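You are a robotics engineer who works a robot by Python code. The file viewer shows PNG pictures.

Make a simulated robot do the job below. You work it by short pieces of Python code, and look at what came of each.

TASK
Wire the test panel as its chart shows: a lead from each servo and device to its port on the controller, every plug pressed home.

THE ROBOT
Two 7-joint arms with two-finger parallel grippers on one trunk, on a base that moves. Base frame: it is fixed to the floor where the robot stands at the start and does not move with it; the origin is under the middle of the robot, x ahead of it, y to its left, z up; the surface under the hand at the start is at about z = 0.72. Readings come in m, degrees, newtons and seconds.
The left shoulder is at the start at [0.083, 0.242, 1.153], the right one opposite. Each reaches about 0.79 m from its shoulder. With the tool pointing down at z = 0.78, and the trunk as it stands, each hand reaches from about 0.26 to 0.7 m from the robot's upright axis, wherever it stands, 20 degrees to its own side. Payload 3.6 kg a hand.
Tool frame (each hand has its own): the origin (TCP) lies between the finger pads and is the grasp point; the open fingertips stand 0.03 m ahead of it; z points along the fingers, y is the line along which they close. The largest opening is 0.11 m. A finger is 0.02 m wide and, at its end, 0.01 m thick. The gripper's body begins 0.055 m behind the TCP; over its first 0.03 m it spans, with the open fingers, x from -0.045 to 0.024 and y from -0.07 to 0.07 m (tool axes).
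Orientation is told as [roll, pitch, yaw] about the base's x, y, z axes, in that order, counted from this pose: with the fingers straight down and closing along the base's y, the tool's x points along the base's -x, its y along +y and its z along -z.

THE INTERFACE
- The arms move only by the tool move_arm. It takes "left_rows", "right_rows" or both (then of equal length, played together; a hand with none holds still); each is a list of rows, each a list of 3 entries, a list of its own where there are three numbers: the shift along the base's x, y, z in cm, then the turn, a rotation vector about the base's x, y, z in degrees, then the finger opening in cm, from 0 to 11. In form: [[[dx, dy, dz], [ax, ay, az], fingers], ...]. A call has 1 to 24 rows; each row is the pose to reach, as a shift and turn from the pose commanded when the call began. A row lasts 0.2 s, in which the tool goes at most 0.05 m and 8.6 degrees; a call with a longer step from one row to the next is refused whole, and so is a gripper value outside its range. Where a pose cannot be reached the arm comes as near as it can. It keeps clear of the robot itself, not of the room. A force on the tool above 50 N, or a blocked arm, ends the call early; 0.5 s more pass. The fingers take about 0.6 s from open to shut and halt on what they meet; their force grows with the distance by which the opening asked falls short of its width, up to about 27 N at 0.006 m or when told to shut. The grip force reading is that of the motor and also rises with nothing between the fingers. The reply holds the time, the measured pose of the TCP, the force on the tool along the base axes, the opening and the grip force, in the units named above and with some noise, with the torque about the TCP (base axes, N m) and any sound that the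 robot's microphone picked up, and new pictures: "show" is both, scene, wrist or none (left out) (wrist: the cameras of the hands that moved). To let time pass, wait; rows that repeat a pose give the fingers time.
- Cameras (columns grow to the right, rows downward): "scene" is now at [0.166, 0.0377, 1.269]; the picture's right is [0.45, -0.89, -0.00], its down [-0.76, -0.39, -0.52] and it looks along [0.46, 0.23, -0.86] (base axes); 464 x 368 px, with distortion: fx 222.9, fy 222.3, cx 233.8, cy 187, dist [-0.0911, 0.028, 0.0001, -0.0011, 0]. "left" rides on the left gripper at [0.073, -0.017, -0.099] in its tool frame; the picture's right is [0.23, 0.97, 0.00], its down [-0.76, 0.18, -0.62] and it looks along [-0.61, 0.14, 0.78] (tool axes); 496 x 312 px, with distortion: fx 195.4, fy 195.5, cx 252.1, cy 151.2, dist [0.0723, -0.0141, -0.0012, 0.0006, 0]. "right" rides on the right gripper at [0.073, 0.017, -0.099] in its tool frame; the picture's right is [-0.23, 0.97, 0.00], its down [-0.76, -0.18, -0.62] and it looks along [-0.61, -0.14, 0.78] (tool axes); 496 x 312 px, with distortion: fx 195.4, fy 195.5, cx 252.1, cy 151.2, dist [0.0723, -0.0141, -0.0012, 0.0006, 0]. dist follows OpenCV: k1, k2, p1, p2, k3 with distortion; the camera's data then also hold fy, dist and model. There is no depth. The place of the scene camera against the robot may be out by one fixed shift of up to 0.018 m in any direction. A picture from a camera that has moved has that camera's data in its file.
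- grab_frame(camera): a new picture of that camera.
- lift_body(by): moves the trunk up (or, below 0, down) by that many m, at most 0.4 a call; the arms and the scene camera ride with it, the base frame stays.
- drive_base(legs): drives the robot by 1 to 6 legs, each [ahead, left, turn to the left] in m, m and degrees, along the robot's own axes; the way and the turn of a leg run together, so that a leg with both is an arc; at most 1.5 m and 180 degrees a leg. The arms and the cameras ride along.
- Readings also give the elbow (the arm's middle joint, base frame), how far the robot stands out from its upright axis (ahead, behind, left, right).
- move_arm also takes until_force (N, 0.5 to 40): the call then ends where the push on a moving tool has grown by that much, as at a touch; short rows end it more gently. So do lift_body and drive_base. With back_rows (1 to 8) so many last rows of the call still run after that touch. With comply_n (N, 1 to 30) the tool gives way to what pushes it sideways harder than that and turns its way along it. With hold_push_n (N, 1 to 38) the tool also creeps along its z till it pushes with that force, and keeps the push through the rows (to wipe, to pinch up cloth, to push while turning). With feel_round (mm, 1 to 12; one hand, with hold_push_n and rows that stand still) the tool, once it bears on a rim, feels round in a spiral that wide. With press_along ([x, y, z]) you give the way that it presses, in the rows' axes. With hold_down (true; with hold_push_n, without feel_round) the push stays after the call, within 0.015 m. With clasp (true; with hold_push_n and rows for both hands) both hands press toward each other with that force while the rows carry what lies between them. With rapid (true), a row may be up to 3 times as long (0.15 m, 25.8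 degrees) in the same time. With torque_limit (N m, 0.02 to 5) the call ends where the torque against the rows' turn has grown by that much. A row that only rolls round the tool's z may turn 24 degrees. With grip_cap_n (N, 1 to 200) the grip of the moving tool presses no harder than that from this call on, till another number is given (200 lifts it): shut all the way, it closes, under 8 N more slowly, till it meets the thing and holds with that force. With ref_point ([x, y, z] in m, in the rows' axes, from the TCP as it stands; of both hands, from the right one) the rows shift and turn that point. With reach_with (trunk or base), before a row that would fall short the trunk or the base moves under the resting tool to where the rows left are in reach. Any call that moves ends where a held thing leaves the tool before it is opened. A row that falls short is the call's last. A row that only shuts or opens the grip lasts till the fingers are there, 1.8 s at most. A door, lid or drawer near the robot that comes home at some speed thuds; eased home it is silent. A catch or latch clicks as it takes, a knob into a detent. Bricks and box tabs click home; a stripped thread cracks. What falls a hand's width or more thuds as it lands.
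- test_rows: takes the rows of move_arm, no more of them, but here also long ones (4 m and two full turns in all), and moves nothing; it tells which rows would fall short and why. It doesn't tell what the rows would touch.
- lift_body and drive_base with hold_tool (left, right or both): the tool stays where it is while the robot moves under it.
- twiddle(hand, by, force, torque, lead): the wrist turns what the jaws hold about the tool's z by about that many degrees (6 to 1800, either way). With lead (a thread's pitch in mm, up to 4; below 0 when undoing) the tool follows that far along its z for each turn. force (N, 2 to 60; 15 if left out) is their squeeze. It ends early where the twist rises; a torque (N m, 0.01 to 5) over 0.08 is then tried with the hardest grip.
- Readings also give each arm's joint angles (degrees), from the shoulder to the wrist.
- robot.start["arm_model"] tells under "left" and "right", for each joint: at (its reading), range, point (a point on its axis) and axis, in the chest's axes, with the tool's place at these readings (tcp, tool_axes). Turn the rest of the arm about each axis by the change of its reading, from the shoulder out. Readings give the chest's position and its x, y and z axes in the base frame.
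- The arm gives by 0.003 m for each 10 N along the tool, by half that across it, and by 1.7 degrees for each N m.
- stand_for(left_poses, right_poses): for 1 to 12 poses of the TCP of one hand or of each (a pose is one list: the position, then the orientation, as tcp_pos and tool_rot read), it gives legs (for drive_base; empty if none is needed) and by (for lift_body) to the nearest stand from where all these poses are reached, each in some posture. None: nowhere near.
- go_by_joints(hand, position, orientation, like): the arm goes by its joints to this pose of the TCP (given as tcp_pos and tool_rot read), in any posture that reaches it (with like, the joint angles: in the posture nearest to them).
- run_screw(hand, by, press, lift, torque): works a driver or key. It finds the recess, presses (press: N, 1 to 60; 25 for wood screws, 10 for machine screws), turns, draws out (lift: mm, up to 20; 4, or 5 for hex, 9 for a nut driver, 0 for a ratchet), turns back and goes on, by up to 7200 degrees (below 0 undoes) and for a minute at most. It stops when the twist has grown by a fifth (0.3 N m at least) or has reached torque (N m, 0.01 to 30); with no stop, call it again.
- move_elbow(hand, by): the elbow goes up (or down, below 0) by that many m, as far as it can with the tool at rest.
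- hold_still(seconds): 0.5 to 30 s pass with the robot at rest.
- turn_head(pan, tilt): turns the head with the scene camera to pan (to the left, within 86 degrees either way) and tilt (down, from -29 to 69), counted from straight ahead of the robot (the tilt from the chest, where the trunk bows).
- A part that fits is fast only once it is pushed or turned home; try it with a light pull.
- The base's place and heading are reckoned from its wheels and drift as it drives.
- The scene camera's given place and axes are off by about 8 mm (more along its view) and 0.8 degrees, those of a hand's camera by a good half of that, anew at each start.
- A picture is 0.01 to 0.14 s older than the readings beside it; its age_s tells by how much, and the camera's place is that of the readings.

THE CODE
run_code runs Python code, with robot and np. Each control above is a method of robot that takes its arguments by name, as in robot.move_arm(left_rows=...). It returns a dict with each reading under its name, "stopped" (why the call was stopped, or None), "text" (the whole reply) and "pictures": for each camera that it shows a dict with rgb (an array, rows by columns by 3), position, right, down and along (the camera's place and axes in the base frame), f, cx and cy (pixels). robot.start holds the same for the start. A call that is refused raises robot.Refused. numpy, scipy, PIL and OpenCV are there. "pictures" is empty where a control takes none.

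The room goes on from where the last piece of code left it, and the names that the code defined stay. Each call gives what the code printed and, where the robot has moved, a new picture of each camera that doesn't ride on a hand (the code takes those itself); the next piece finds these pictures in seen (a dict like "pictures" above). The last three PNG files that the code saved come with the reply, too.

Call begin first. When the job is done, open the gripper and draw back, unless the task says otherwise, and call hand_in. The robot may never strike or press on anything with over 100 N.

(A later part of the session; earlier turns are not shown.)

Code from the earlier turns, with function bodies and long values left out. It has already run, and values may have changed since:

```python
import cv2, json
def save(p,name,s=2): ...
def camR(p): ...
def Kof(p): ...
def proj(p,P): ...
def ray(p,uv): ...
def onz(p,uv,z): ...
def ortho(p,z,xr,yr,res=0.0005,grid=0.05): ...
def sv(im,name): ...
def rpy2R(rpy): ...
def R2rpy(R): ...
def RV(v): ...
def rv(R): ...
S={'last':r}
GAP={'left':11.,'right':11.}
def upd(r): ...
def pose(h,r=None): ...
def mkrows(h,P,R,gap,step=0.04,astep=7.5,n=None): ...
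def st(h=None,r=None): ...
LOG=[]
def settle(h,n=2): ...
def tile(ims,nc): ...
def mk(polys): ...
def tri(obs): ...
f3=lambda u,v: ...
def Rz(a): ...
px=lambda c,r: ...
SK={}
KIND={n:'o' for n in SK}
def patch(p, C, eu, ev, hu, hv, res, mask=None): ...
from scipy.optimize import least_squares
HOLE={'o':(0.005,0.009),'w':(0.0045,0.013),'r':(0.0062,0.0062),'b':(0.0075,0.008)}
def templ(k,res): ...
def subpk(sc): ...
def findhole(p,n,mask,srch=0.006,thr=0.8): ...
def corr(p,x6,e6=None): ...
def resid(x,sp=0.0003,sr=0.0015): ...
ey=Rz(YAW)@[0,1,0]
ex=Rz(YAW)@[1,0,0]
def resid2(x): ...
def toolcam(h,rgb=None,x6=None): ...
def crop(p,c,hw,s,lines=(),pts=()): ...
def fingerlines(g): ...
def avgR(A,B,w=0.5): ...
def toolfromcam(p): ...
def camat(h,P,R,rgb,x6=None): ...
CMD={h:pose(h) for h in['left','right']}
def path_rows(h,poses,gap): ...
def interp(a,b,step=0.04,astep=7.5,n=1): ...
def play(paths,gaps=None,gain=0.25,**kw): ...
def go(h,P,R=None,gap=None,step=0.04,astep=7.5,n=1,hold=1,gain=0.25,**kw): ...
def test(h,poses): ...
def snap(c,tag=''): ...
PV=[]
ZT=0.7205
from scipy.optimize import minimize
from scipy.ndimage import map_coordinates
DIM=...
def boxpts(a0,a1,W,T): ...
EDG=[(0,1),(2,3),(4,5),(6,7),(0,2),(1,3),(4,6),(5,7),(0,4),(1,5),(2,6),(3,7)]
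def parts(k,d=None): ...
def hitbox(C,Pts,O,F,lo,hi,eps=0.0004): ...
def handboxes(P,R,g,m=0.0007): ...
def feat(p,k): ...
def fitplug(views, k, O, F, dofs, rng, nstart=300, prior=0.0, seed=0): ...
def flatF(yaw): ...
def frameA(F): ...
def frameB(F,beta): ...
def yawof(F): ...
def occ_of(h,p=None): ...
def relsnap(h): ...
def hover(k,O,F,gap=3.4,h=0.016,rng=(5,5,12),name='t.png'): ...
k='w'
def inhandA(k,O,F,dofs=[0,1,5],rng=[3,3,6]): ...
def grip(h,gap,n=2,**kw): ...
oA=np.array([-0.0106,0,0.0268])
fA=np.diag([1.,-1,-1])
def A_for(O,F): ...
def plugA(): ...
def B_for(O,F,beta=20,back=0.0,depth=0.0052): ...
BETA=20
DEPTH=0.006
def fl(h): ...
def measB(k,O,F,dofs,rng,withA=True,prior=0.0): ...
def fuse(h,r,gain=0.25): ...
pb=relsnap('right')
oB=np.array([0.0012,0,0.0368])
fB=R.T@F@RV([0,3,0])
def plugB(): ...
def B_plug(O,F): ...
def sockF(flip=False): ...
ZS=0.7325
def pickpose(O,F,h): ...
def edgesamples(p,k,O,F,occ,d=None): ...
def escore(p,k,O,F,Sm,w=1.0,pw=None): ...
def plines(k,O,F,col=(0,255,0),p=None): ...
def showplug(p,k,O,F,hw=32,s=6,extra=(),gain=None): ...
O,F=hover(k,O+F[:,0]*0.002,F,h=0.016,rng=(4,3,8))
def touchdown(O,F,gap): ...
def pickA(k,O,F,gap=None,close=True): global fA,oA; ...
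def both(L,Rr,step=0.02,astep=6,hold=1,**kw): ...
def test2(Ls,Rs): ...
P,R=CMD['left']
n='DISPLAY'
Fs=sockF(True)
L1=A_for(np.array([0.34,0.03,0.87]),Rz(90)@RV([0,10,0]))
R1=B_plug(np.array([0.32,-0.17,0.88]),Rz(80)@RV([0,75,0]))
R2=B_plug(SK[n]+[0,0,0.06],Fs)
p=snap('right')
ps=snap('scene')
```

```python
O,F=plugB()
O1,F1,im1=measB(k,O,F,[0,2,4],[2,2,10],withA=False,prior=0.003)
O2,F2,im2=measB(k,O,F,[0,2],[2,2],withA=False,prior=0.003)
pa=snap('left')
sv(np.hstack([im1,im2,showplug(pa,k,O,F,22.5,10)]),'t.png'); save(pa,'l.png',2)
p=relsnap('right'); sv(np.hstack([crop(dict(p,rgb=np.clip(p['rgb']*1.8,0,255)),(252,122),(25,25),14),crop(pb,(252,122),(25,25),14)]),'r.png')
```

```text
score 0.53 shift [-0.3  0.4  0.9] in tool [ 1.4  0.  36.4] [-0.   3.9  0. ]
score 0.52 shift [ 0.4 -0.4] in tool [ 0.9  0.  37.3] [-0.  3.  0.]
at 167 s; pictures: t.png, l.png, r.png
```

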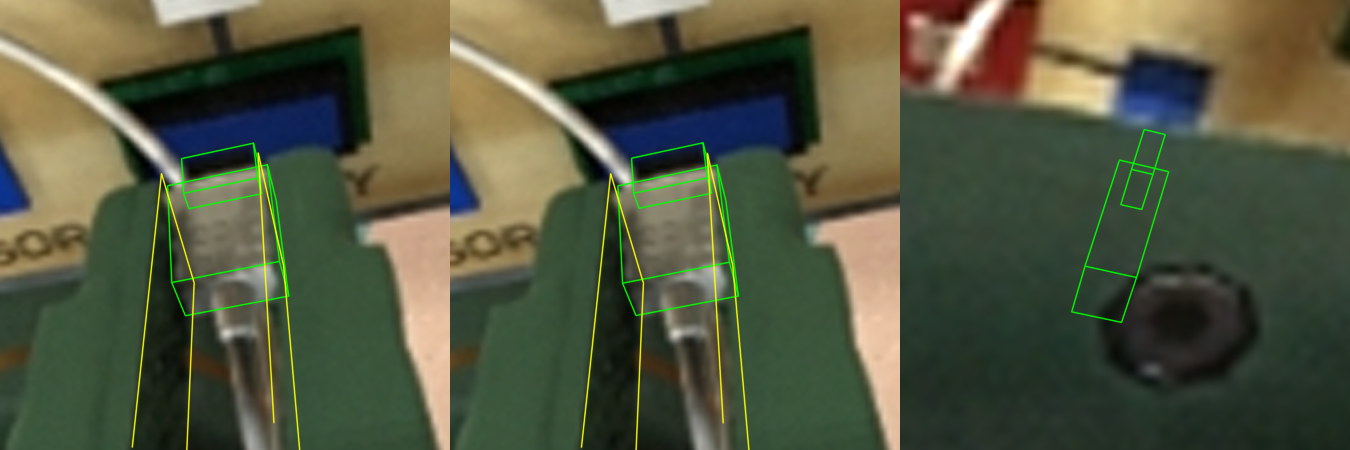

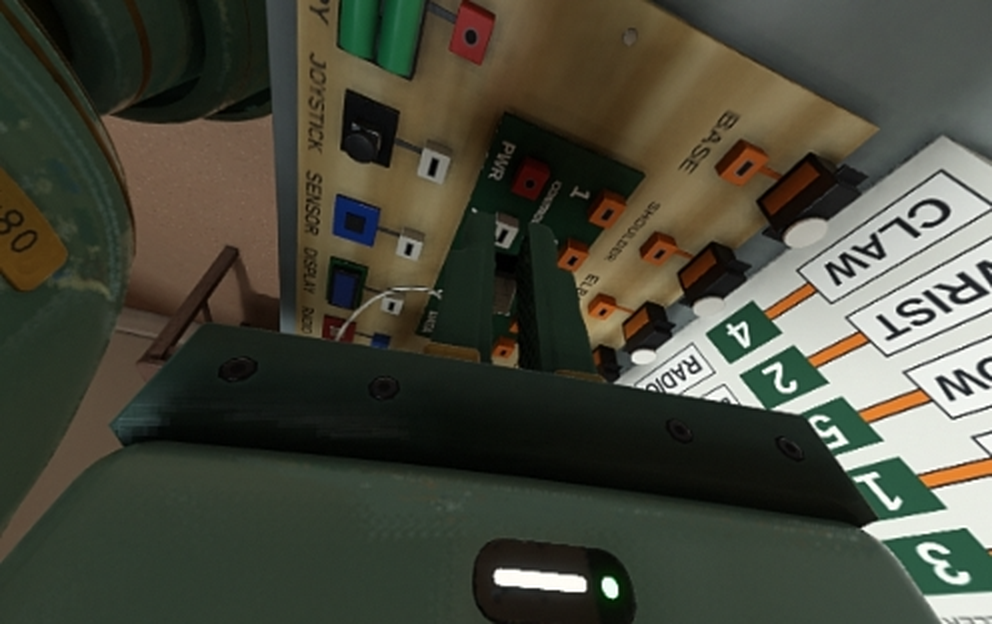

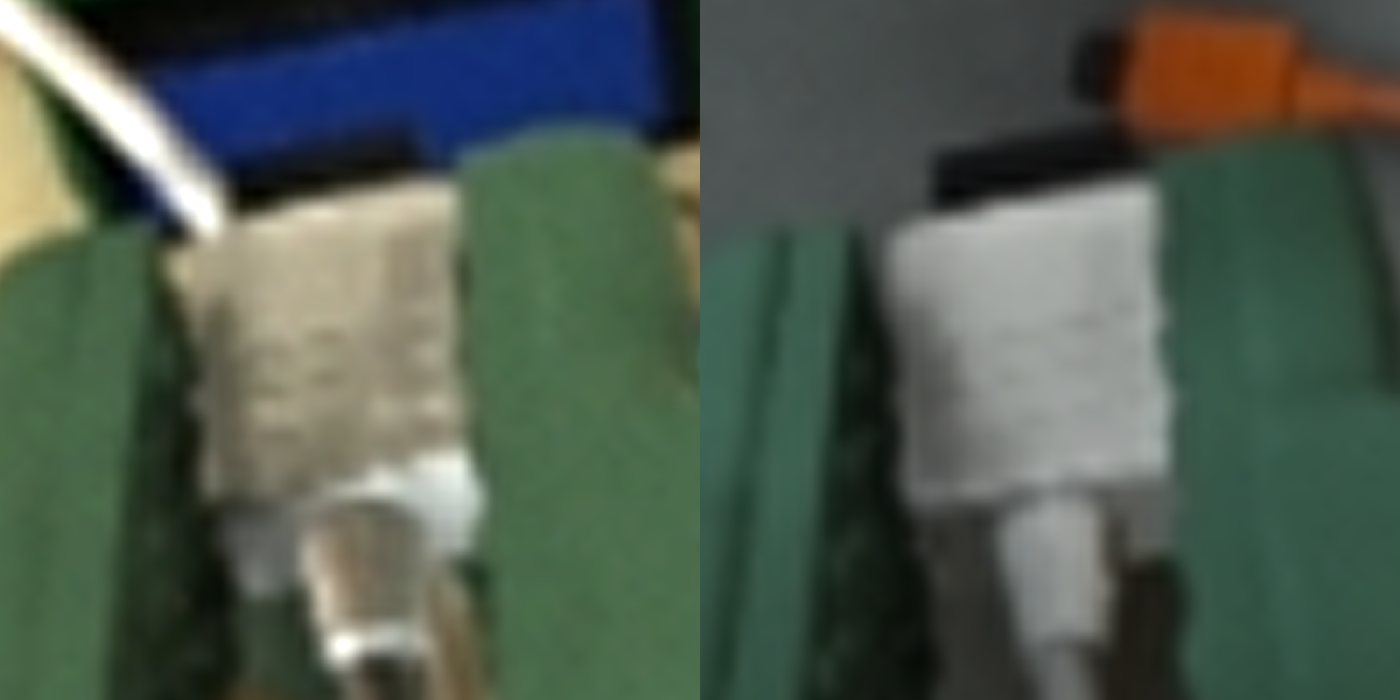

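```python
USED=set()
def handmask(h):
    q=toolcam(h); g=S['last'][h+'_finger_gap']; m=np.zeros((312,496),np.uint8)
    bx=handboxes(np.zeros(3),np.eye(3),g,0.001)[1:]
    if h=='right' and g<0.02: bx.append((0,0,[-0.004,-0.008,0.01],[0.006,0.008,0.046]))
    for _,_,lo,hi in bx:
        uv=proj(q,np.array([[a,b,c] for a in(lo[0],hi[0]) for b in(lo[1],hi[1]) for c in(lo[2],hi[2])])); cv2.fillConvexPoly(m,cv2.convexHull(uv.astype(np.int32)),255)
    body={'right':[(65,262),(88,215),(110,203),(390,162),(415,157),(447,176),(457,216),(496,270),(496,312),(35,312)],'left':[(40,198),(60,168),(82,151),(105,158),(380,203),(400,205),(439,260),(470,312),(0,312),(0,283),(55,226)]}[h]
    cv2.fillPoly(m,[np.array(body,np.int32)],255); return m
def locate(h='right',target=None,apply=True,srch=0.004,zs=0.0007):
    p=relsnap(h); m=handmask(h); ob=[]
    for n in SK:
        if n in USED: continue
        o=findhole(p,n,m,srch,0.8)
        if o: ob.append((n,o[0],o[1]-SK[n]))
    if not ob: print('no holes'); return p,None
    ref=SK[target] if target else CMD[h][0]
    wts=np.array([1/(0.15+4*np.linalg.norm(SK[n]-ref)) for n,_,_ in ob])
    def f(d):
        q=dict(p,position=p['position']+d/1000)
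        return np.r_[((proj(q,np.array([SK[n] for n,_,_ in ob]))-np.array([o[1] for o in ob]))*wts[:,None]).ravel(),d/np.array([3,3,zs*1000])]
    d=least_squares(f,np.zeros(3),loss='soft_l1').x
    print('holes',{n:np.round([e@ex*1000,e@ey*1000],1).tolist() for n,_,e in ob},'corr',np.round(d,1))
    if apply: CMD[h]=(CMD[h][0]+d/1000,CMD[h][1]); p=camat(h,*CMD[h],p['rgb'])
    return p,d
def socklines(n,col=(255,0,255)):
    a,b=HOLE[KIND[n]]; r=lambda a,b:[SK[n]+ex*s*a/2+ey*t*b/2 for s,t in[(1,1),(1,-1),(-1,-1),(-1,1),(1,1)]]
    return [(r(a,b),col),(r(0.018,0.021),col)]
def sockview(p,k,n,s=8,hw=36):
    O,F=plugB(); q=dict(p); im=np.asarray(p['rgb']).astype(np.float32); c=proj(p,(O+SK[n])/2)[0]
    g=float(np.clip(230/np.percentile(im[85:150,220:285],99),1,3)); q['rgb']=np.clip(im*g,0,255)
    return np.hstack([crop(q,c,hw,s),crop(q,c,hw,s,plines(k,O,F,p=p)+socklines(n))])
go('right',*B_plug(SK[n]+[0,0,0.022],Fs),step=0.015,hold=2); p,d=locate('right',n); im1=sockview(p,k,n)
go('right',*B_plug(SK[n]+[0,0,0.012],Fs),step=0.005,hold=2,gain=0); p,d=locate('right',n); im2=sockview(p,k,n); st('right')
sv(np.vstack([im1,im2]),'t.png')
```

```text
holes {'A': [0.5, 1.4], 'B': [0.5, 0.8], 'C': [0.4, 0.1], 'JOYSTICK': [0.5, 0.8], 'SENSOR': [0.1, 0.8], 'DISPLAY': [-0.1, 0.2], 'RADIO': [-0.3, -0.8]} corr [-0.8  0.2 -1.2]
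holes {'A': [0.1, -0.4], 'B': [0.1, -0.4], 'C': [-0.0, -0.7], 'DATA': [-0.4, -0.3], 'SENSOR': [0.4, -0.5], 'RADIO': [-0.1, -0.3]} corr [0.1 0.3 0.1]
right [ 0.2797 -0.1648  0.7914] [-1.000e-01 -1.710e+01  1.704e+02] F [-0.4, -0.5, 0.0] gap 0.0148 g 27.6 J [71, 48, -96, 129, -135, 96, 62] elb [ 0.28 -0.45  1.04] t 169.1
at 169 s; pictures: scene, t.png
```

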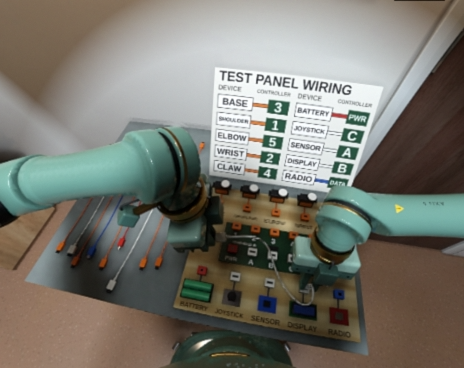

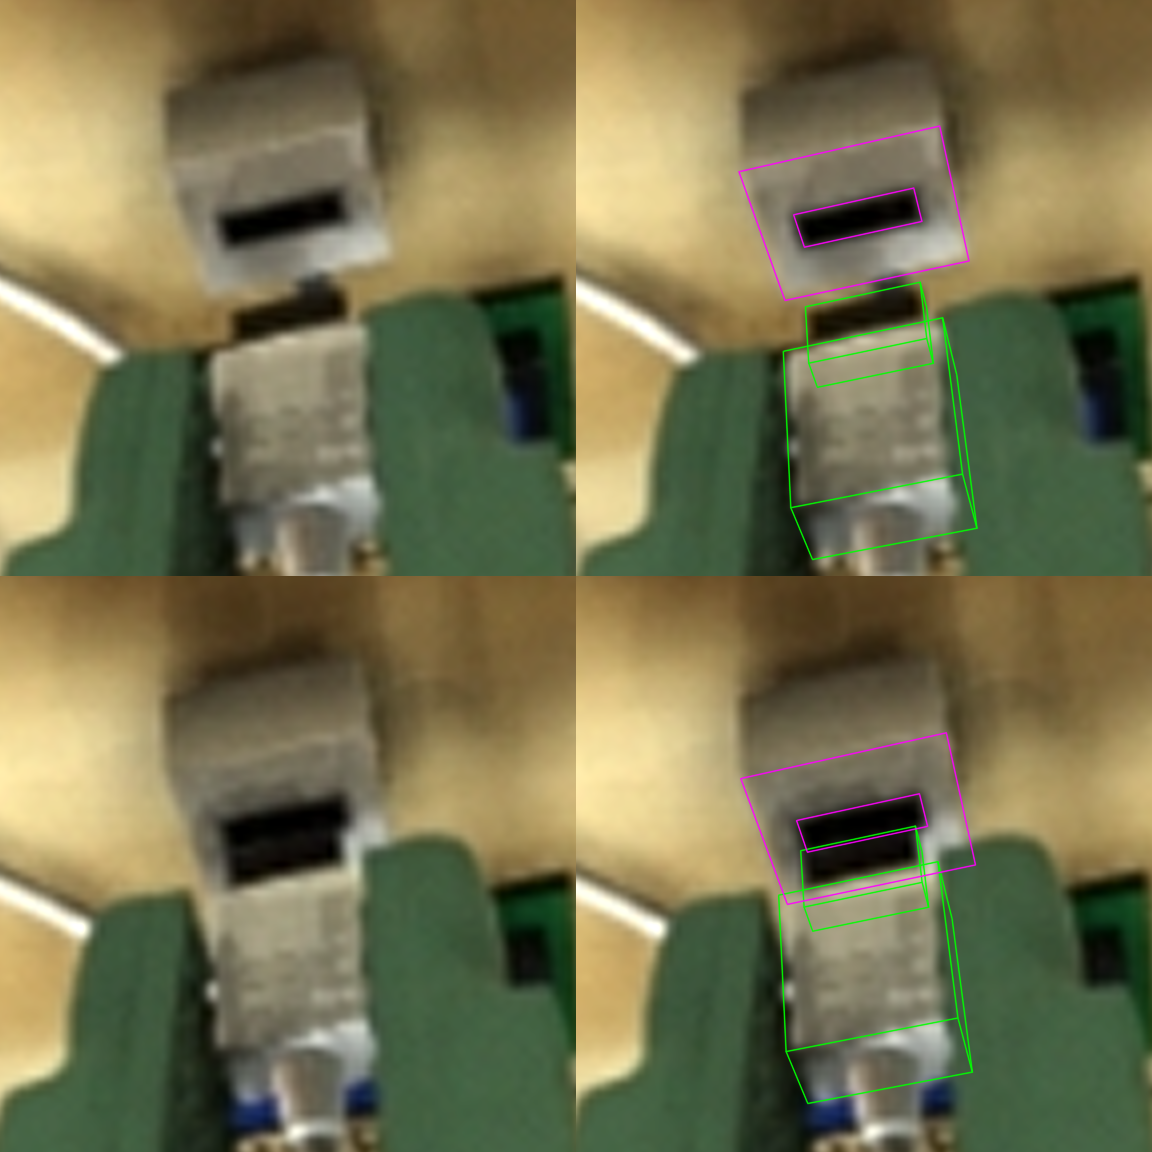

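```python
def lower(n,Fs,h,force,off=(0,0),step=0.001):
    # straight down till the force grows; keeps my x,y record
    P0,R=CMD['right']; Pm0=pose('right')[0]
    P=P0.copy(); P[2]+= (SK[n][2]+h)-plugB()[0][2]
    r=go('right',P,R,step=step,hold=0,until_force=force,gain=0)
    if r['stopped']:
        q=P0.copy(); q[2]=P0[2]+(pose('right')[0][2]-Pm0[2]); CMD['right']=(q,R)
    print('height of face over socket',round((plugB()[0][2]-SK[n][2])*1000,1),'meas',round((pose('right')[0][2]+(R@oB)[2]-SK[n][2])*1000,1),'F',r['right_ft_force'],[l for l in r['text'].split('\n') if 'sound' in l or 'hear' in l or 'click' in l])
    return r
r=lower(n,Fs,-0.002,3); print(r['text'])
p=relsnap('right'); sv(sockview(p,k,n),'t.png')
```

```text
STOPPED stopped in row 9 (right hand): the force on the tool changed by as much as was asked; the commanded pose now lies on the row's line, as far along as the tool got
height of face over socket 7.9 meas 7.2 F [-0.5, 0.3, 1.8] []
time: 171.5
left_tcp_pos: [0.3404, 0.0457, 0.8927]
left_tool_rot: [-0.1, -9.9, -89.9]
left_ft_force: [0.0, -0.1, 0.3]
left_wrist_torque: [-0.01, -0.03, 0.01]
left_finger_gap: 0.0106
left_grasp_force: 27.4
left_joint angles: [69.5, 26.9, -74.9, 128.8, 107.9, -119.2, 45.3]
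left_elbow: [0.3383, 0.3565, 1.0083]
right_tcp_pos: [0.2812, -0.1653, 0.7872]
right_tool_rot: [-0.1, -17.2, 170.4]
right_ft_force: [-0.5, 0.3, 1.8]
right_wrist_torque: [0.01, 0.06, 0.0]
right_finger_gap: 0.0148
right_grasp_force: 27.3
right_joint angles: [70.3, 47.6, -96.6, 127.7, -135.5, 95.8, 61.9]
right_elbow: [0.2834, -0.4516, 1.036]
right joints allow a turn about the tool's z of: [130.0, -260.0]
trunk travel left (down, up): [-0.267, 0.496]
robot x, y, heading: [-0.0, 0.001, -0.3]
stands out: [0.415, 0.284, 0.423, 0.517]
chest position: [0.0637, -0.0001, 1.154]
chest axes: [[0.9839, 0.0, -0.1788], [0.0, 1.0, 0.0], [0.1788, 0.0, 0.9839]]
head pan, tilt: [-0.1, 54.9]
stopped in row 9 (right hand): the force on the tool changed by as much as was asked; the commanded pose now lies on the row's line, as far along as the tool got
at 171 s; pictures: scene, t.png
```

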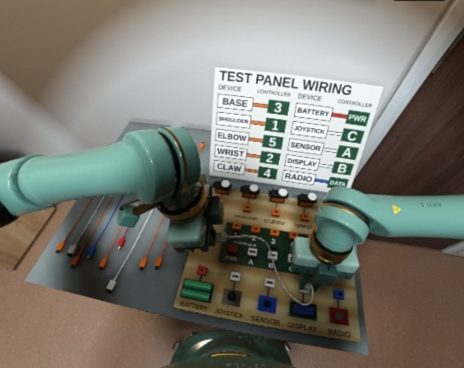

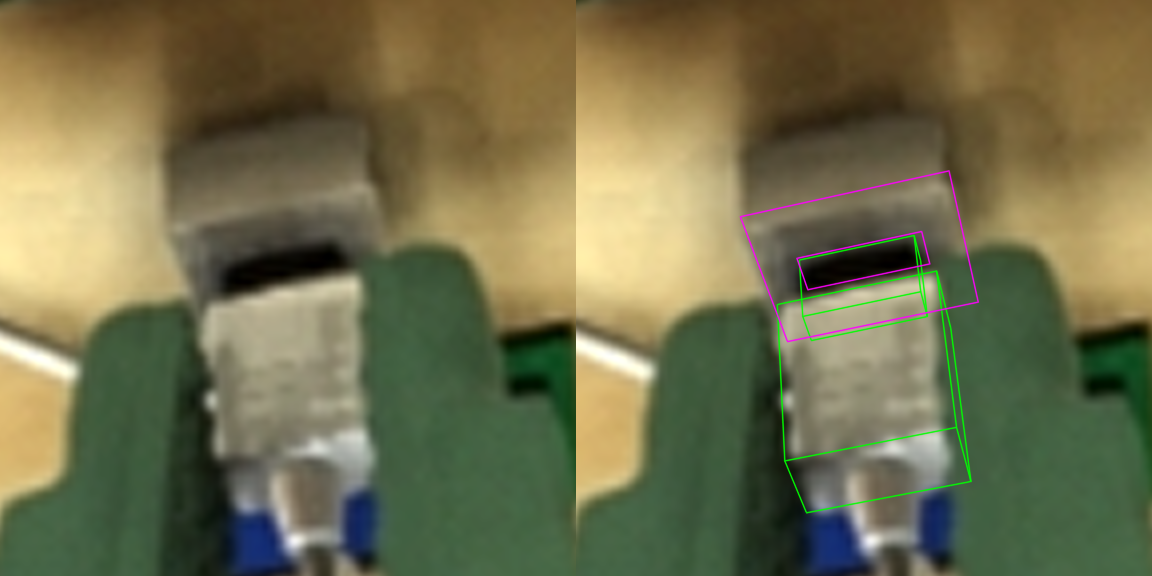

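```python
def feel(force=12,rad=3,nrows=3):
    Pm0=pose('right')[0]; P0,R=CMD['right']
    r=upd(robot.move_arm(right_rows=[[[0,0,0],[0,0,0],0]]*nrows,hold_push_n=force,feel_round=rad,press_along=[0,0,-1]))
    Pm,Rm=pose('right'); CMD['right']=(P0+Pm-Pm0,R)
    print('moved',np.round([(Pm-Pm0)@ex*1000,(Pm-Pm0)@ey*1000,(Pm-Pm0)[2]*1000],1),'turn',np.round(rv(Rm@R.T),1),'F',r['right_ft_force'],'t',r['time'])
    print([l for l in r['text'].split('\n') if not l.startswith(('left','right_','trunk','robot','stands','chest','head','time','right joints'))])
    return r
r=feel(12,3)
p=relsnap('right'); sv(sockview(p,k,n),'t.png'); print(plugB()[0]-SK[n])
```

```text
moved [-3.1  0.2 -7.3] turn [ 0.2  0.3 -0.1] F [-0.4, -0.1, 0.9] t 176.7
['the right tool went since the first touch: [-0.0022, 0.0008, -0.0071]', 'heard: snap', 'stopped in row 3 (right hand): it sank and bears again, or is held from two sides; the commanded pose is now the measured one']
[-0.00286705  0.00103096  0.00056038]
at 177 s; pictures: scene, t.png
```

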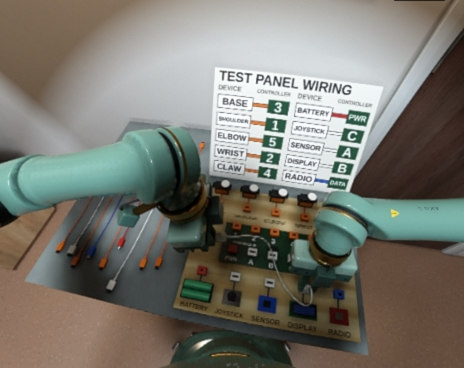

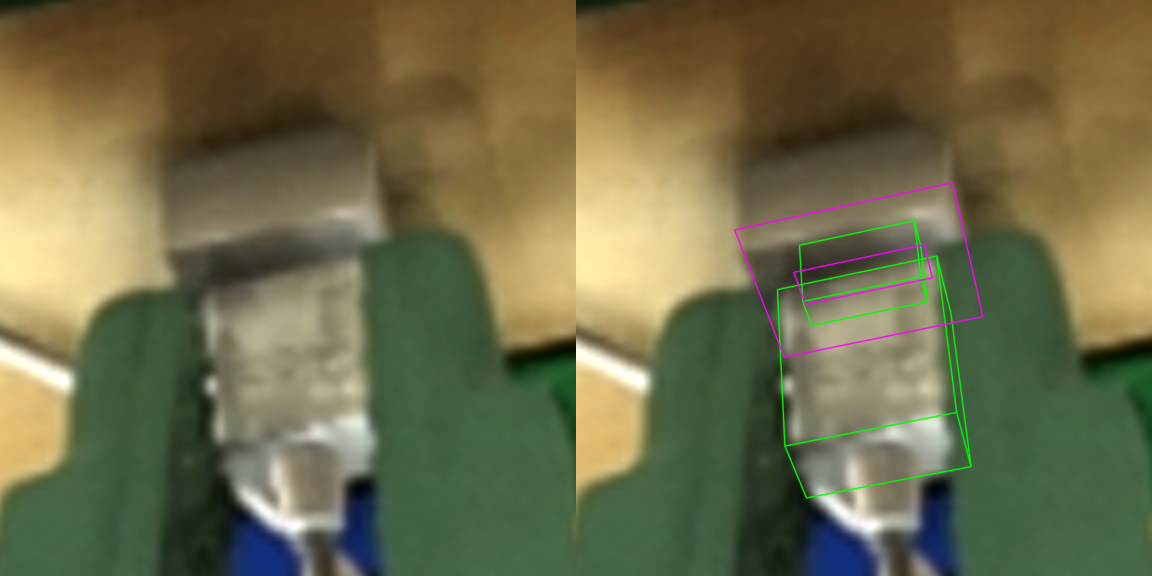

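```python
def heard(r): return [l for l in r['text'].split('\n') if 'heard' in l]
def zmove(dz,force,step=0.001):
    P0,R=CMD['right']; Pm0=pose('right')[0]
    ps=interp(CMD['right'],(P0+[0,0,dz],R),step)
    r=upd(robot.move_arm(right_rows=path_rows('right',ps,GAP['right']),until_force=force))
    d=pose('right')[0][2]-Pm0[2]
    CMD['right']=(P0+[0,0,d if r['stopped'] else dz],R)
    print('dz asked',dz*1000,'went',round(d*1000,1),'stopped' if r['stopped'] else 'ran through','F',r['right_ft_force'],heard(r)); return r
zmove(-0.006,10); r=upd(robot.hold_still(seconds=0.5)); print(r['right_ft_force'],r['right_tcp_pos'])
```

```text
dz asked -6.0 went 0.0 stopped F [-1.0, -0.3, 1.6] []
[1.4, 0.0, 1.2] [0.2781, -0.1646, 0.78]
at 179 s; pictures: scene
```

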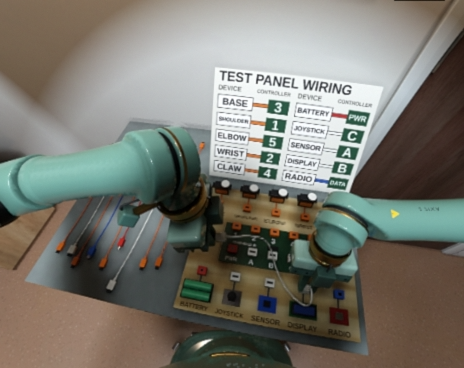

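```python
r=zmove(0.005,3.5); r=upd(robot.hold_still(seconds=0.5)); print(r['right_ft_force'],r['right_tcp_pos'])
```

```text
dz asked 5.0 went 0.1 stopped F [-0.4, -0.9, 1.6] []
[-1.1, -0.5, 0.8] [0.2782, -0.1646, 0.7801]
at 181 s; pictures: scene
```

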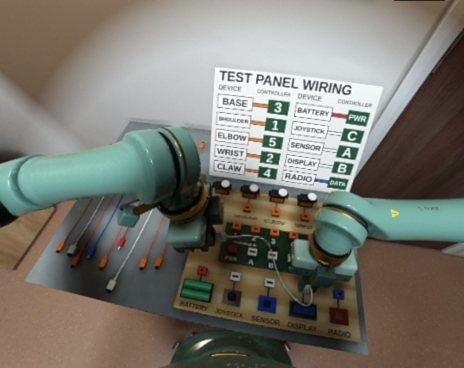

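```python
def release(n,k,up=0.10):
    grip('right',DIM[k]['W']*100+1.4,2); P,R=CMD['right']
    go('right',P-R[:,2]*0.035,step=0.01,hold=1,gain=0); p=relsnap('right')
    Fs=R@fB; Fs=sockF(Fs[:,2]@ex>0); im=showplug(p,k,SK[n],Fs,45,6)
    r=go('right',P-R[:,2]*0.035+[0,0,up],step=0.02,until_force=3); USED.add(n); return im
im=release(n,k); sv(im,'t.png'); st()
ps=snap('scene'); sv(crop(ps,(260,240),(150,120),4.5),'s.png')
```

```text
right [ 0.2787 -0.1646  0.7797] [ -0.2 -17.2 170. ] F [0.4, 0.6, 0.1] gap 0.0298 g 0.1 J [69, 48, -97, 127, -136, 95, 62] elb [ 0.28 -0.45  1.02] t 181.3 
left [0.3406 0.0457 0.8927] [ -0.2  -9.9 -89.9] F [1.0, -0.5, -0.4] gap 0.0106 g 27.1 J [70, 27, -75, 129, 108, -119, 45] elb [0.34 0.36 1.01] t 186.9 
right [ 0.2893 -0.1658  0.9134] [ -0.2 -17.2 170. ] F [-0.2, -0.2, 1.0] gap 0.0298 g 0.1 J [84, 50, -85, 138, -121, 110, 62] elb [ 0.3  -0.46  1.09] t 186.9
at 187 s; pictures: scene, t.png, s.png
```

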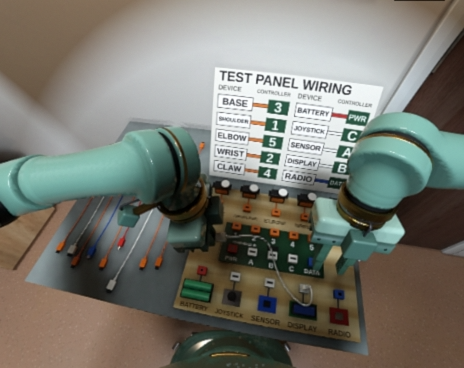

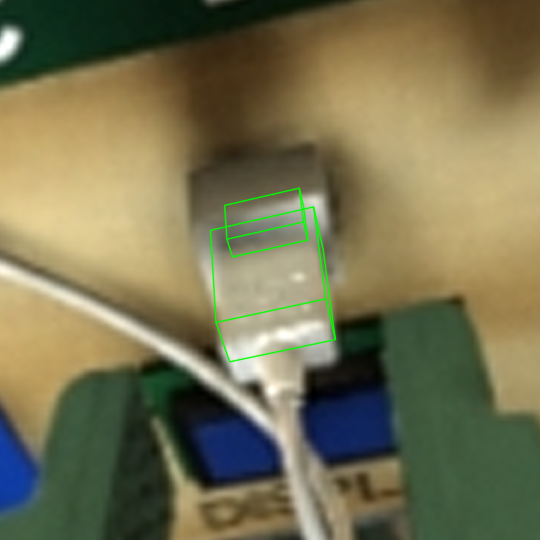

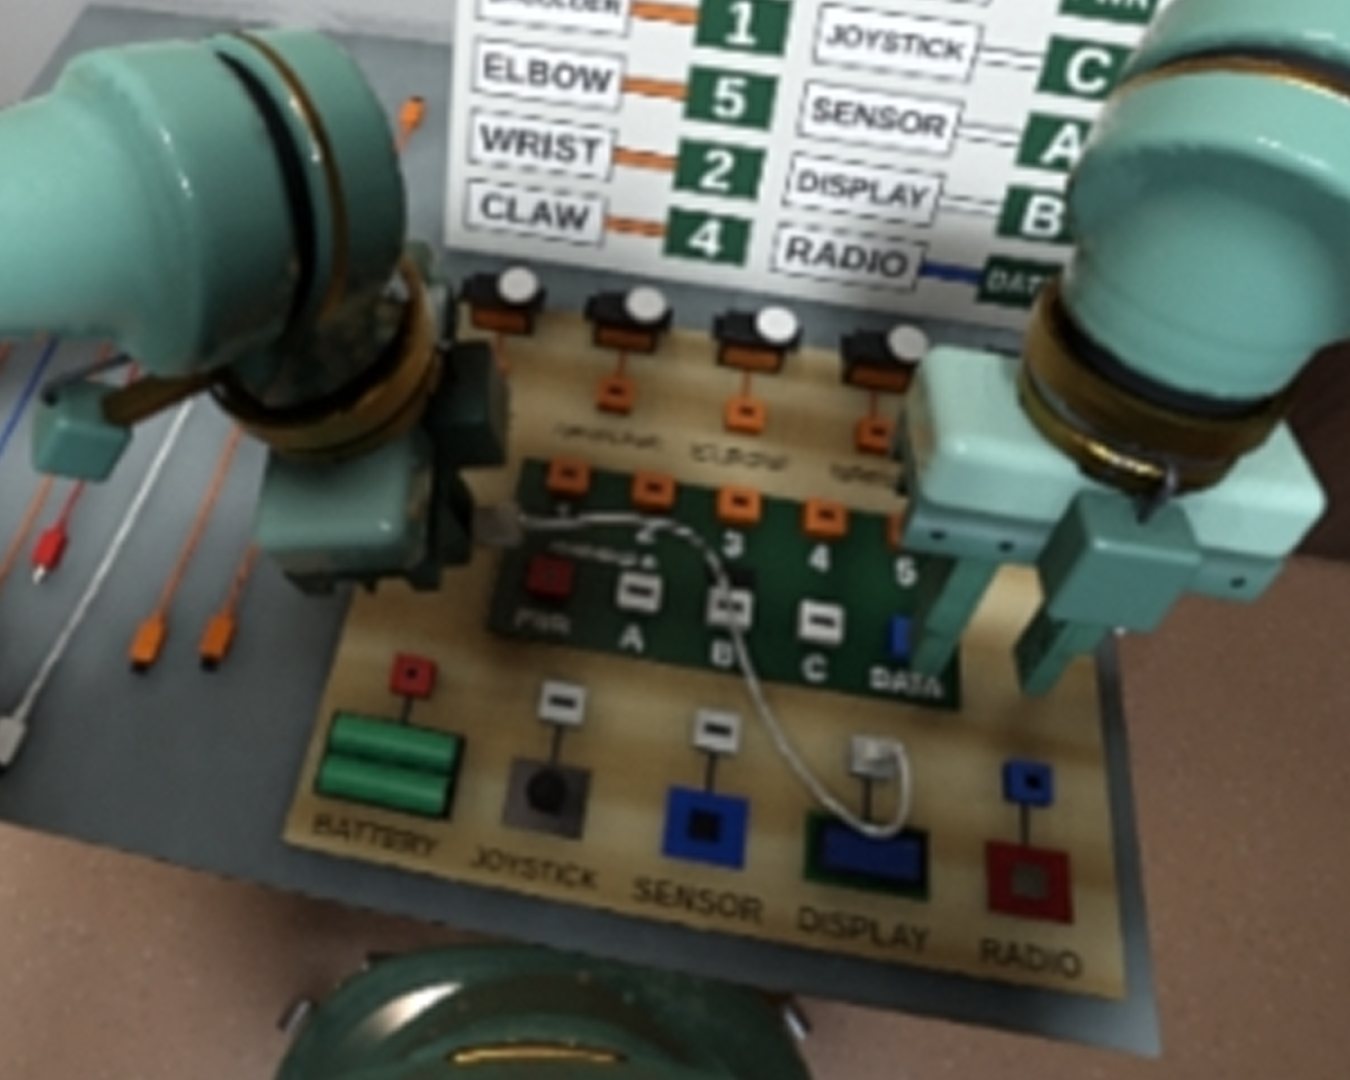

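```python
def approachB(k,Oh,Fh,moveA=True):
    if moveA: go('left',*A_for(Oh,Fh),step=0.02,astep=6)
    O,F=plugA(); PB,RB=B_for(O,F,BETA,0.06,DEPTH)
    t=test('right',[(PB,RB),B_for(O,F,BETA,0.0,DEPTH)])
    if 'every row' not in t: print(t); return None
    go('right',PB,RB,gap=3.6,step=0.03,hold=0)
    go('right',*B_for(O,F,BETA,0.02,DEPTH),step=0.02,hold=2)
    O1,F1,im1=measB(k,O,F,[0,1,2,4],[2,3,2,6],prior=0.01)
    p=LOG[-1]; im0=crop(p,(252,125),(75,75),3); pa=relsnap('left')
    sv(np.hstack([im0,im1,showplug(pa,k,O1,F1,45,5)]),'t.png'); return O1,F1
def takeB(k,O1,F1):
    global oB,fB
    O,F=plugA()
    go('right',*B_for(O1,F,BETA,0.004,DEPTH),step=0.008,hold=2,gain=0)
    O2,F2,im1=measB(k,O1,F1,[0,1,2],[1.5,3,1.5],prior=0.01)
    go('right',*B_for(O2,F,BETA,0.0003,DEPTH),step=0.008,hold=1,gain=0)
    r=grip('right',0,3)
    if abs(r['right_finger_gap']-(DIM[k]['W']-0.0012))>0.0015: print('odd gap'); sv(im1,'t.png'); return False
    grip('left',5,3)
    pb=relsnap('right'); P,R=CMD['right']; O2=O2-R[:,1]*((O2-P)@R[:,1])
    O3,F3,s,v=fitplug([(pb,occ_of('right',pb))],k,O2,F1,[0,2,4],[2,2,6],prior=0.01)
    oB=R.T@(O3-P); fB=R.T@F3; print('in B',np.round(oB*1000,1),'beta',round(np.degrees(np.arctan2(fB[0,0],fB[2,0])),1),'score',round(s,2))
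    pa=relsnap('left')
    sv(np.hstack([im1,showplug(pb,k,O3,F3,28.125,8),showplug(pa,k,O3,F3,28.125,8)]),'t.png')
    P,R=CMD['left']; go('left',P+F[:,0]*0.03-R[:,2]*0.03,step=0.02,hold=0); return True
go('right',[0.33,-0.15,0.95],rpy2R([0,20,-100]))
res=approachB(k,np.array([0.35,0.03,0.88]),Rz(90)@RV([0,20,0])); st()
```

```text
!! right off by [-11.9  -6.3 -12.4] [ -8.   12.2 -29.8] ['right hand out of reach, approached as far as the arm can: row 9 (row 9: joint 4 at its end (1 is at the shoulder); short by 0.002 m and 4.0 degrees)']
score 0.5 shift [-2.2 -1.7 -1.3  6.8] in tool [-0.9  1.7 54. ] [-0.   6.8 -0. ]
left [0.3499 0.0496 0.8988] [  0.2 -20.  -90.1] F [-0.2, 0.5, -0.5] gap 0.0106 g 27.1 J [62, 32, -66, 131, 102, -111, 33] elb [0.31 0.38 0.98] t 192.9 
right [ 0.3499 -0.0128  0.9134] [  0.3  49.9 -89.8] F [0.2, 0.3, 0.1] gap 0.0358 g 0.0 J [73, 45, -85, 132, -122, 49, -20] elb [ 0.3  -0.44  1.04] t 192.9
at 193 s; pictures: scene, t.png
```

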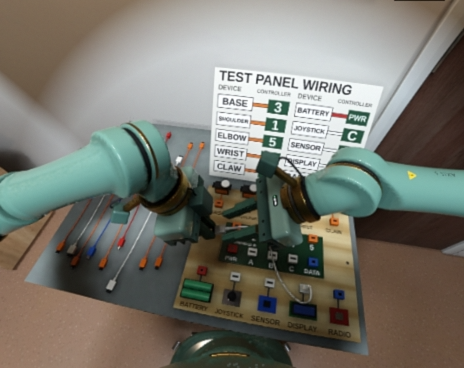

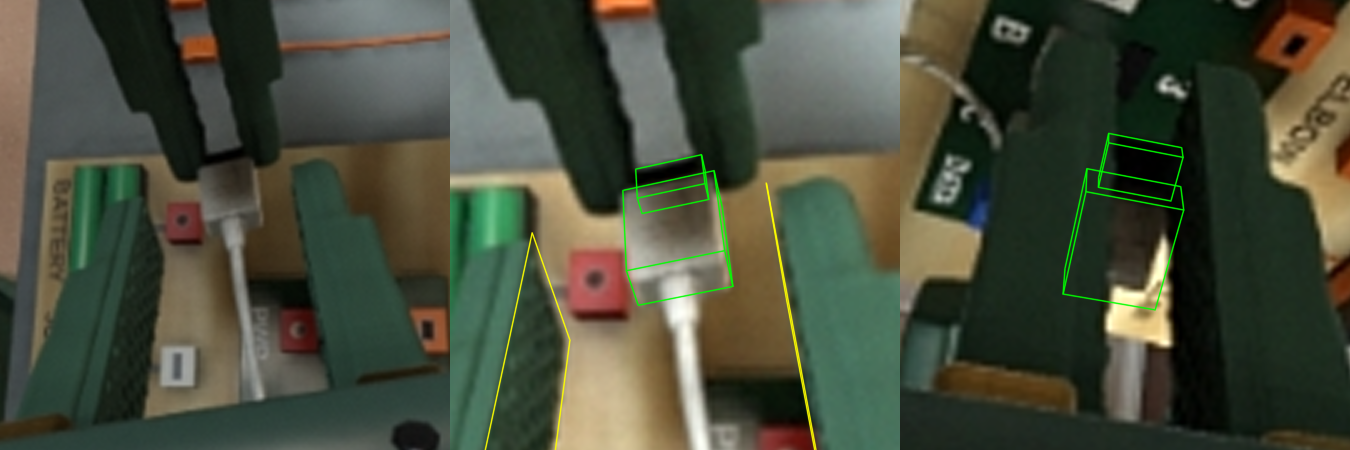

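```python
def fitdims(k,items,keys=('L','W','T','pl','pw')):
    d0=dict(DIM[k]); poses=[]
    for p,xy,yaw in items:
        O,F,s,v=fitplug([(p,[])],k,np.array([*xy,ZT+d0['T']/2]),flatF(yaw),[0,1,5],[3,3,4],nstart=100); poses.append((O,F))
    for it in range(3):
        for key in keys:
            best=None
            for dv in np.arange(-0.0015,0.00151,0.00025):
                DIM[k]=dict(DIM[k]); old=DIM[k][key]; DIM[k][key]=d0[key]+dv; tot=0
                for (p,_,_),(O,F) in zip(items,poses):
                    Sm=edgesamples(p,k,O,F,[])
                    s=minimize(lambda v:-escore(p,k,O+F@np.array([v[0],v[1],0])/1000,F,Sm,0.8),[0,0],method='Nelder-Mead',options=dict(initial_simplex=[[0,0],[.5,0],[0,.5]],xatol=0.03,fatol=1e-4)); tot-=s.fun
                if best is None or tot>best[0]: best=(tot,DIM[k][key])
            DIM[k][key]=best[1]
        if it==1: break
    out=DIM[k]; DIM[k]=d0; return {a:round(b*1000,2) for a,b in out.items()}
print(fitdims('w',[(PV[0],(0.3079,0.1453),169.7),(PV[1],(0.306,0.1452),169.8),(PV[0],(0.269,0.277),165)][:2]))
print(fitdims('o',[(PV[0],(0.3231,0.1782),169.5),(PV[1],(0.3208,0.1778),169),(PV[0],(0.3197,0.2158),170.8),(PV[1],(0.3175,0.2154),171),(PV[2],(0.316,0.316),172),(PV[3],(0.316,0.316),172)]))
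print(fitdims('b',[(PV[2],(0.3433,0.3558),170),(PV[3],(0.3442,0.3554),170)]))
print(fitdims('r',[(PV[2],(0.3696,0.2846),171),(PV[3],(0.3688,0.2825),173)]))
```

```text
{'L': np.float64(19.75), 'W': np.float64(15.75), 'T': np.float64(6.75), 'pl': np.float64(7.5), 'pw': np.float64(11.0), 'pt': 3.5}
{'L': np.float64(20.75), 'W': np.float64(13.5), 'T': np.float64(6.75), 'pl': np.float64(7.25), 'pw': np.float64(8.0), 'pt': 4.0}
{'L': np.float64(20.0), 'W': np.float64(12.25), 'T': np.float64(9.5), 'pl': np.float64(6.5), 'pw': np.float64(5.7), 'pt': 6.5}
{'L': np.float64(18.75), 'W': np.float64(10.75), 'T': np.float64(9.75), 'pl': np.float64(7.5), 'pw': np.float64(3.95), 'pt': 5.2}
at 193 s; pictures: none, as the robot has not moved
```

```python
DIM['w'].update(T=.007,pl=.0075,pw=.0115); DIM['o'].update(T=.007,L=.0203,pl=.0075); DIM['b'].update(T=.010,W=.0125,pl=.0072,pw=.0065); DIM['r'].update(T=.010,W=.0108,L=.0195,pl=.0075,pw=.0048,pt=.0048)
O,F=plugA(); O1,F1,im1=measB(k,O,F,[0,1,2,4],[2,3,2,6],prior=0.02)
print(takeB(k,O1,F1)); st()
```

```text
score 0.47 shift [-2.2 -1.7 -1.6  1.9] in tool [-0.5  1.7 53.9] [-0.   1.8 -0. ]
score 0.49 shift [ 0.3 -1.   0.4] in tool [ 2.5  1.  39.8] [0.  1.9 0. ]
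right [3.513e-01 5.000e-04 9.007e-01] [  0.1  50.1 -89.9] F [-1.7, -0.2, -0.4] gap 0.015 g 26.8 J [71, 43, -86, 129, -124, 48, -19] elb [ 0.3  -0.43  1.03] t 195.3 
left [0.3497 0.0498 0.8991] [  0.1 -19.9 -90. ] F [-0.4, 0.2, -0.4] gap 0.0504 g 0.0 J [62, 32, -66, 131, 102, -111, 33] elb [0.31 0.38 0.99] t 196.3 
in B [ 2.5  0.  35.5] beta 17.2 score 0.43
True
left [0.3483 0.087  0.9172] [  0.1 -19.9 -90. ] F [-0.6, 1.0, 0.1] gap 0.0504 g 0.1 J [63, 40, -62, 135, 108, -110, 31] elb [0.3  0.42 1.01] t 197.5 
right [3.517e-01 3.000e-04 9.004e-01] [  0.2  50.1 -89.9] F [-0.5, -0.9, -0.4] gap 0.015 g 27.2 J [71, 43, -86, 129, -124, 48, -19] elb [ 0.3  -0.43  1.03] t 197.5
at 197 s; pictures: scene, t.png
```

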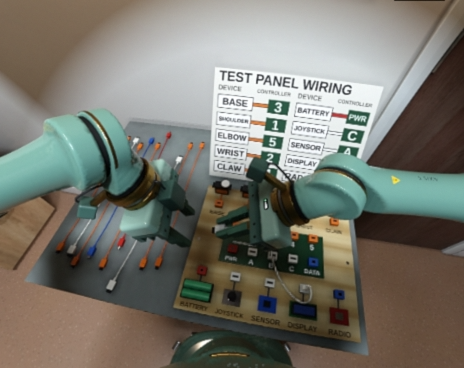

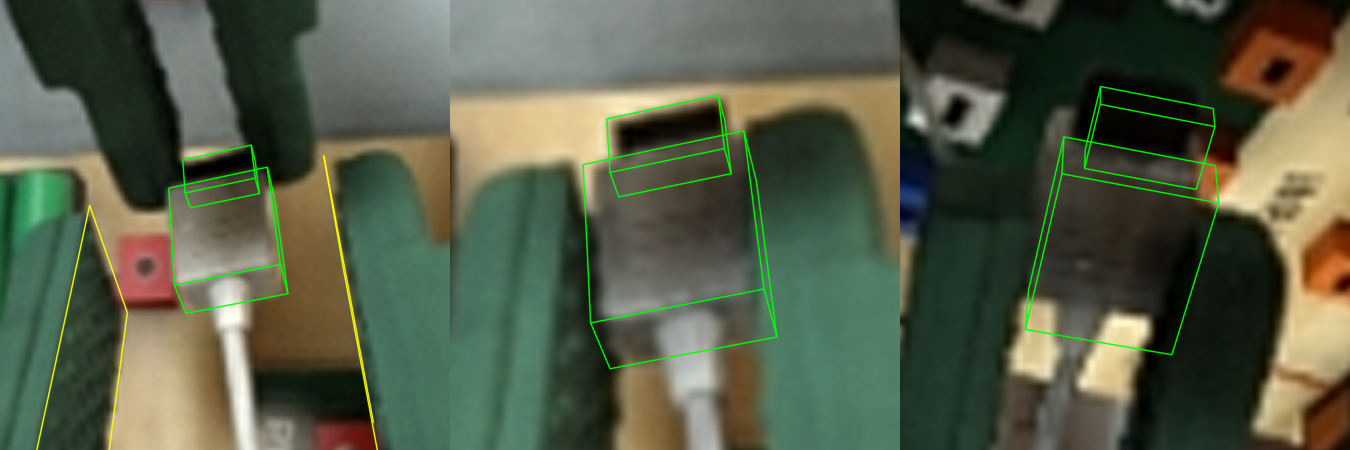

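```python
go('left',[0.38,0.27,0.95],rpy2R([0,-10,-90]),gap=11)
n='B'; Fs=sockF(True)
W1=B_plug(np.array([0.34,-0.03,0.87]),Rz(50)@RV([0,70,0])); W2=B_plug(np.array([0.30,-0.09,0.86]),Fs)
print(test('right',[W1,W2]))
go('right',*W1,step=0.02,astep=6,hold=0); go('right',*W2,step=0.02,astep=6); st('right')
ps=snap('scene'); sv(crop(ps,(260,260),(150,105),4.5),'s.png')
p=snap('right'); sv(crop(p,(252,110),(200,110),3.5),'r.png')
```

```text
every row is in reach
right [ 0.3087 -0.0914  0.8939] [  0.4 -17.4 169.9] F [0.4, -0.9, -0.6] gap 0.015 g 26.9 J [77, 33, -82, 126, -130, 116, 64] elb [ 0.34 -0.39  1.05] t 204.5
at 205 s; pictures: scene, s.png, r.png
```

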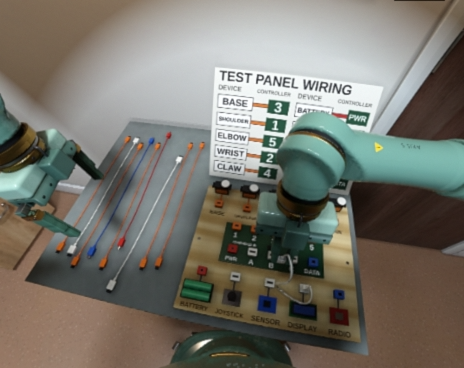

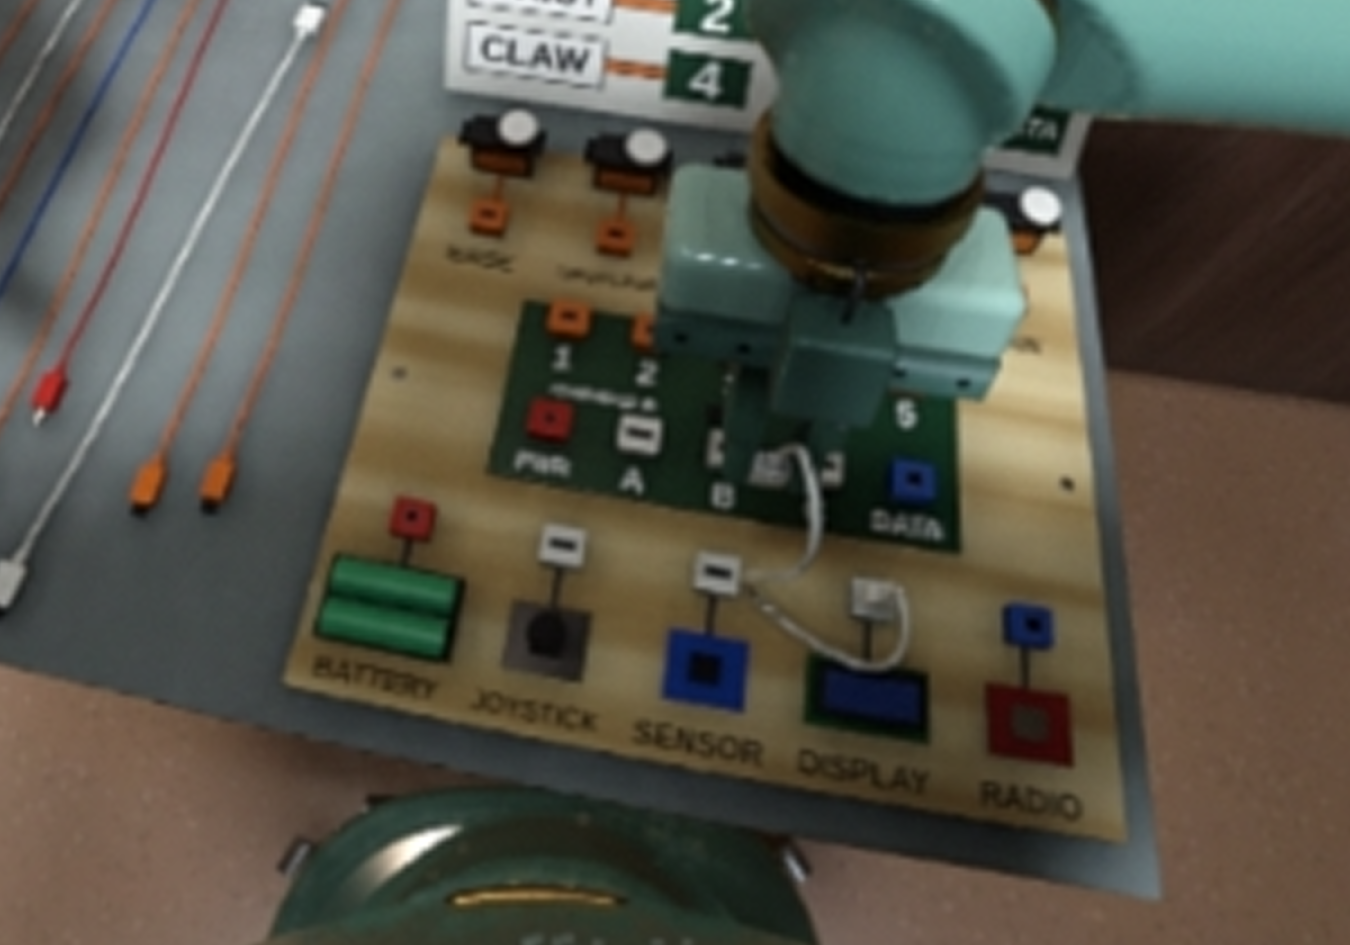

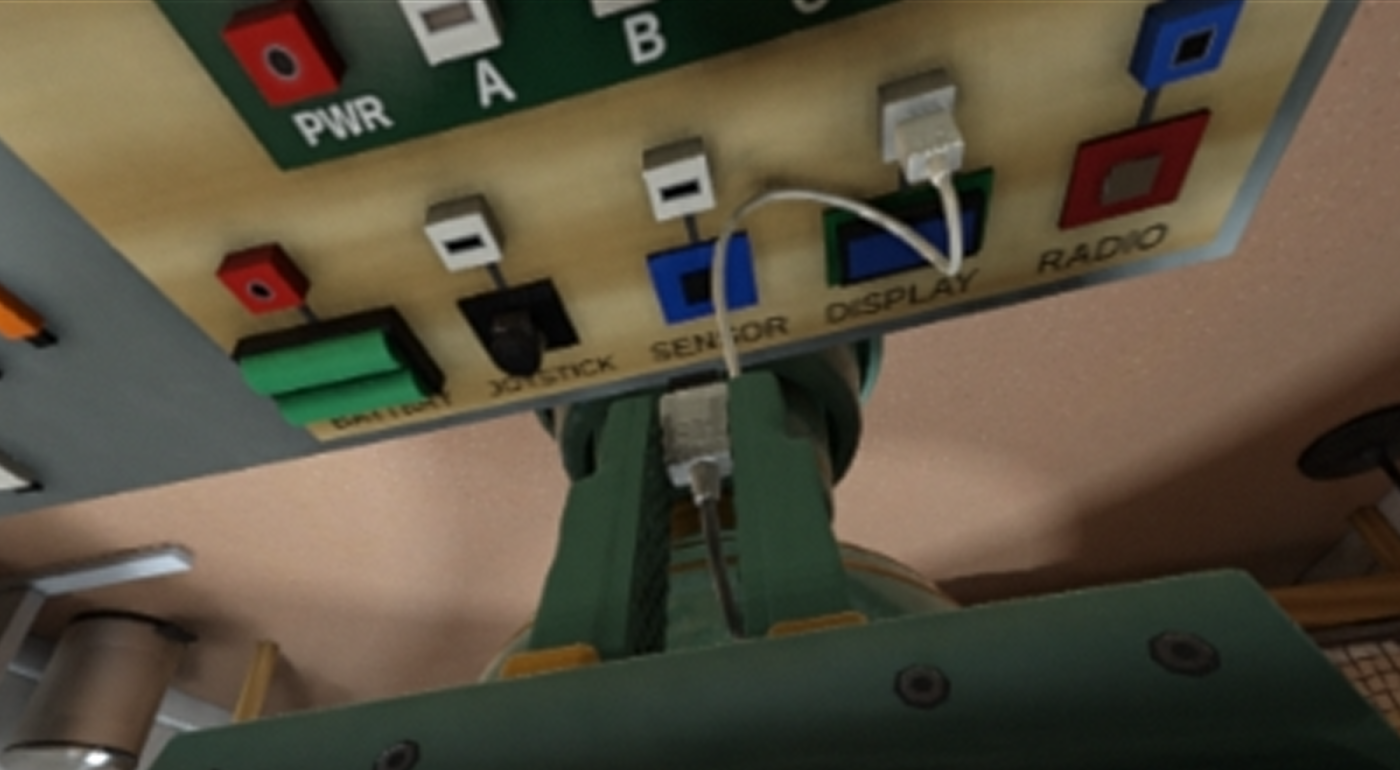

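```python
def refitB(k,dofs=[0,2],rng=[1.5,1.5],prior=0.02):
    global oB,fB
    pb=relsnap('right'); P,R=CMD['right']; O,F=plugB()
    O3,F3,s,v=fitplug([(pb,occ_of('right',pb))],k,O,F,dofs,rng,prior=prior,nstart=100)
    print('refit',np.round(v,1),'score',round(s,2)); 
    if np.abs(v[:2]).max()<2.5: oB=R.T@(O3-P); fB=R.T@F3
def align(n,k,Fs,first=0.045):
    ws=[B_plug(SK[n]+[0,0,h],Fs) for h in(first,0.022,0.0)]
    t=test('right',ws)
    if 'every row' not in t: print(t); return False
    go('right',*ws[0],step=0.02,astep=6,hold=0)
    go('right',*ws[1],step=0.012,hold=2); refitB(k); p,d=locate('right',n); im1=sockview(p,k,n,6,45)
    go('right',*B_plug(SK[n]+[0,0,0.0125],Fs),step=0.005,hold=2,gain=0); p,d=locate('right',n); im2=sockview(p,k,n,6,45); st('right')
    sv(np.vstack([im1,im2]),'t.png'); return True
align(n,k,Fs)
```

```text
refit [0.1 0.1] score 0.73
holes {'1': [-1.2, 0.6], '2': [-1.3, 0.6], '3': [-1.3, 0.3], 'PWR': [-1.2, 0.6], 'A': [-1.5, 0.6], 'B': [-1.2, 0.4], 'C': [-1.5, -0.0], 'DATA': [-1.7, -0.6], 'BATTERY': [-0.9, 0.2], 'RADIO': [-2.0, -1.1]} corr [ 0.9 -0.4 -0.5]
holes {'1': [0.2, -0.3], '2': [0.1, 0.1], '3': [0.1, 0.0], 'PWR': [0.4, -0.3], 'A': [0.2, 0.1], 'C': [0.2, 0.2], 'DATA': [-0.1, -0.2], 'BATTERY': [1.3, -1.0], 'RADIO': [0.0, -0.4]} corr [-0.1 -0.   0.1]
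right [ 0.3516 -0.0986  0.7974] [  0.  -17.2 170.2] F [-0.3, 0.5, 0.3] gap 0.015 g 27.0 J [70, 32, -88, 111, -134, 105, 54] elb [ 0.33 -0.39  1.01] t 207.8
at 208 s; pictures: scene, t.png
```

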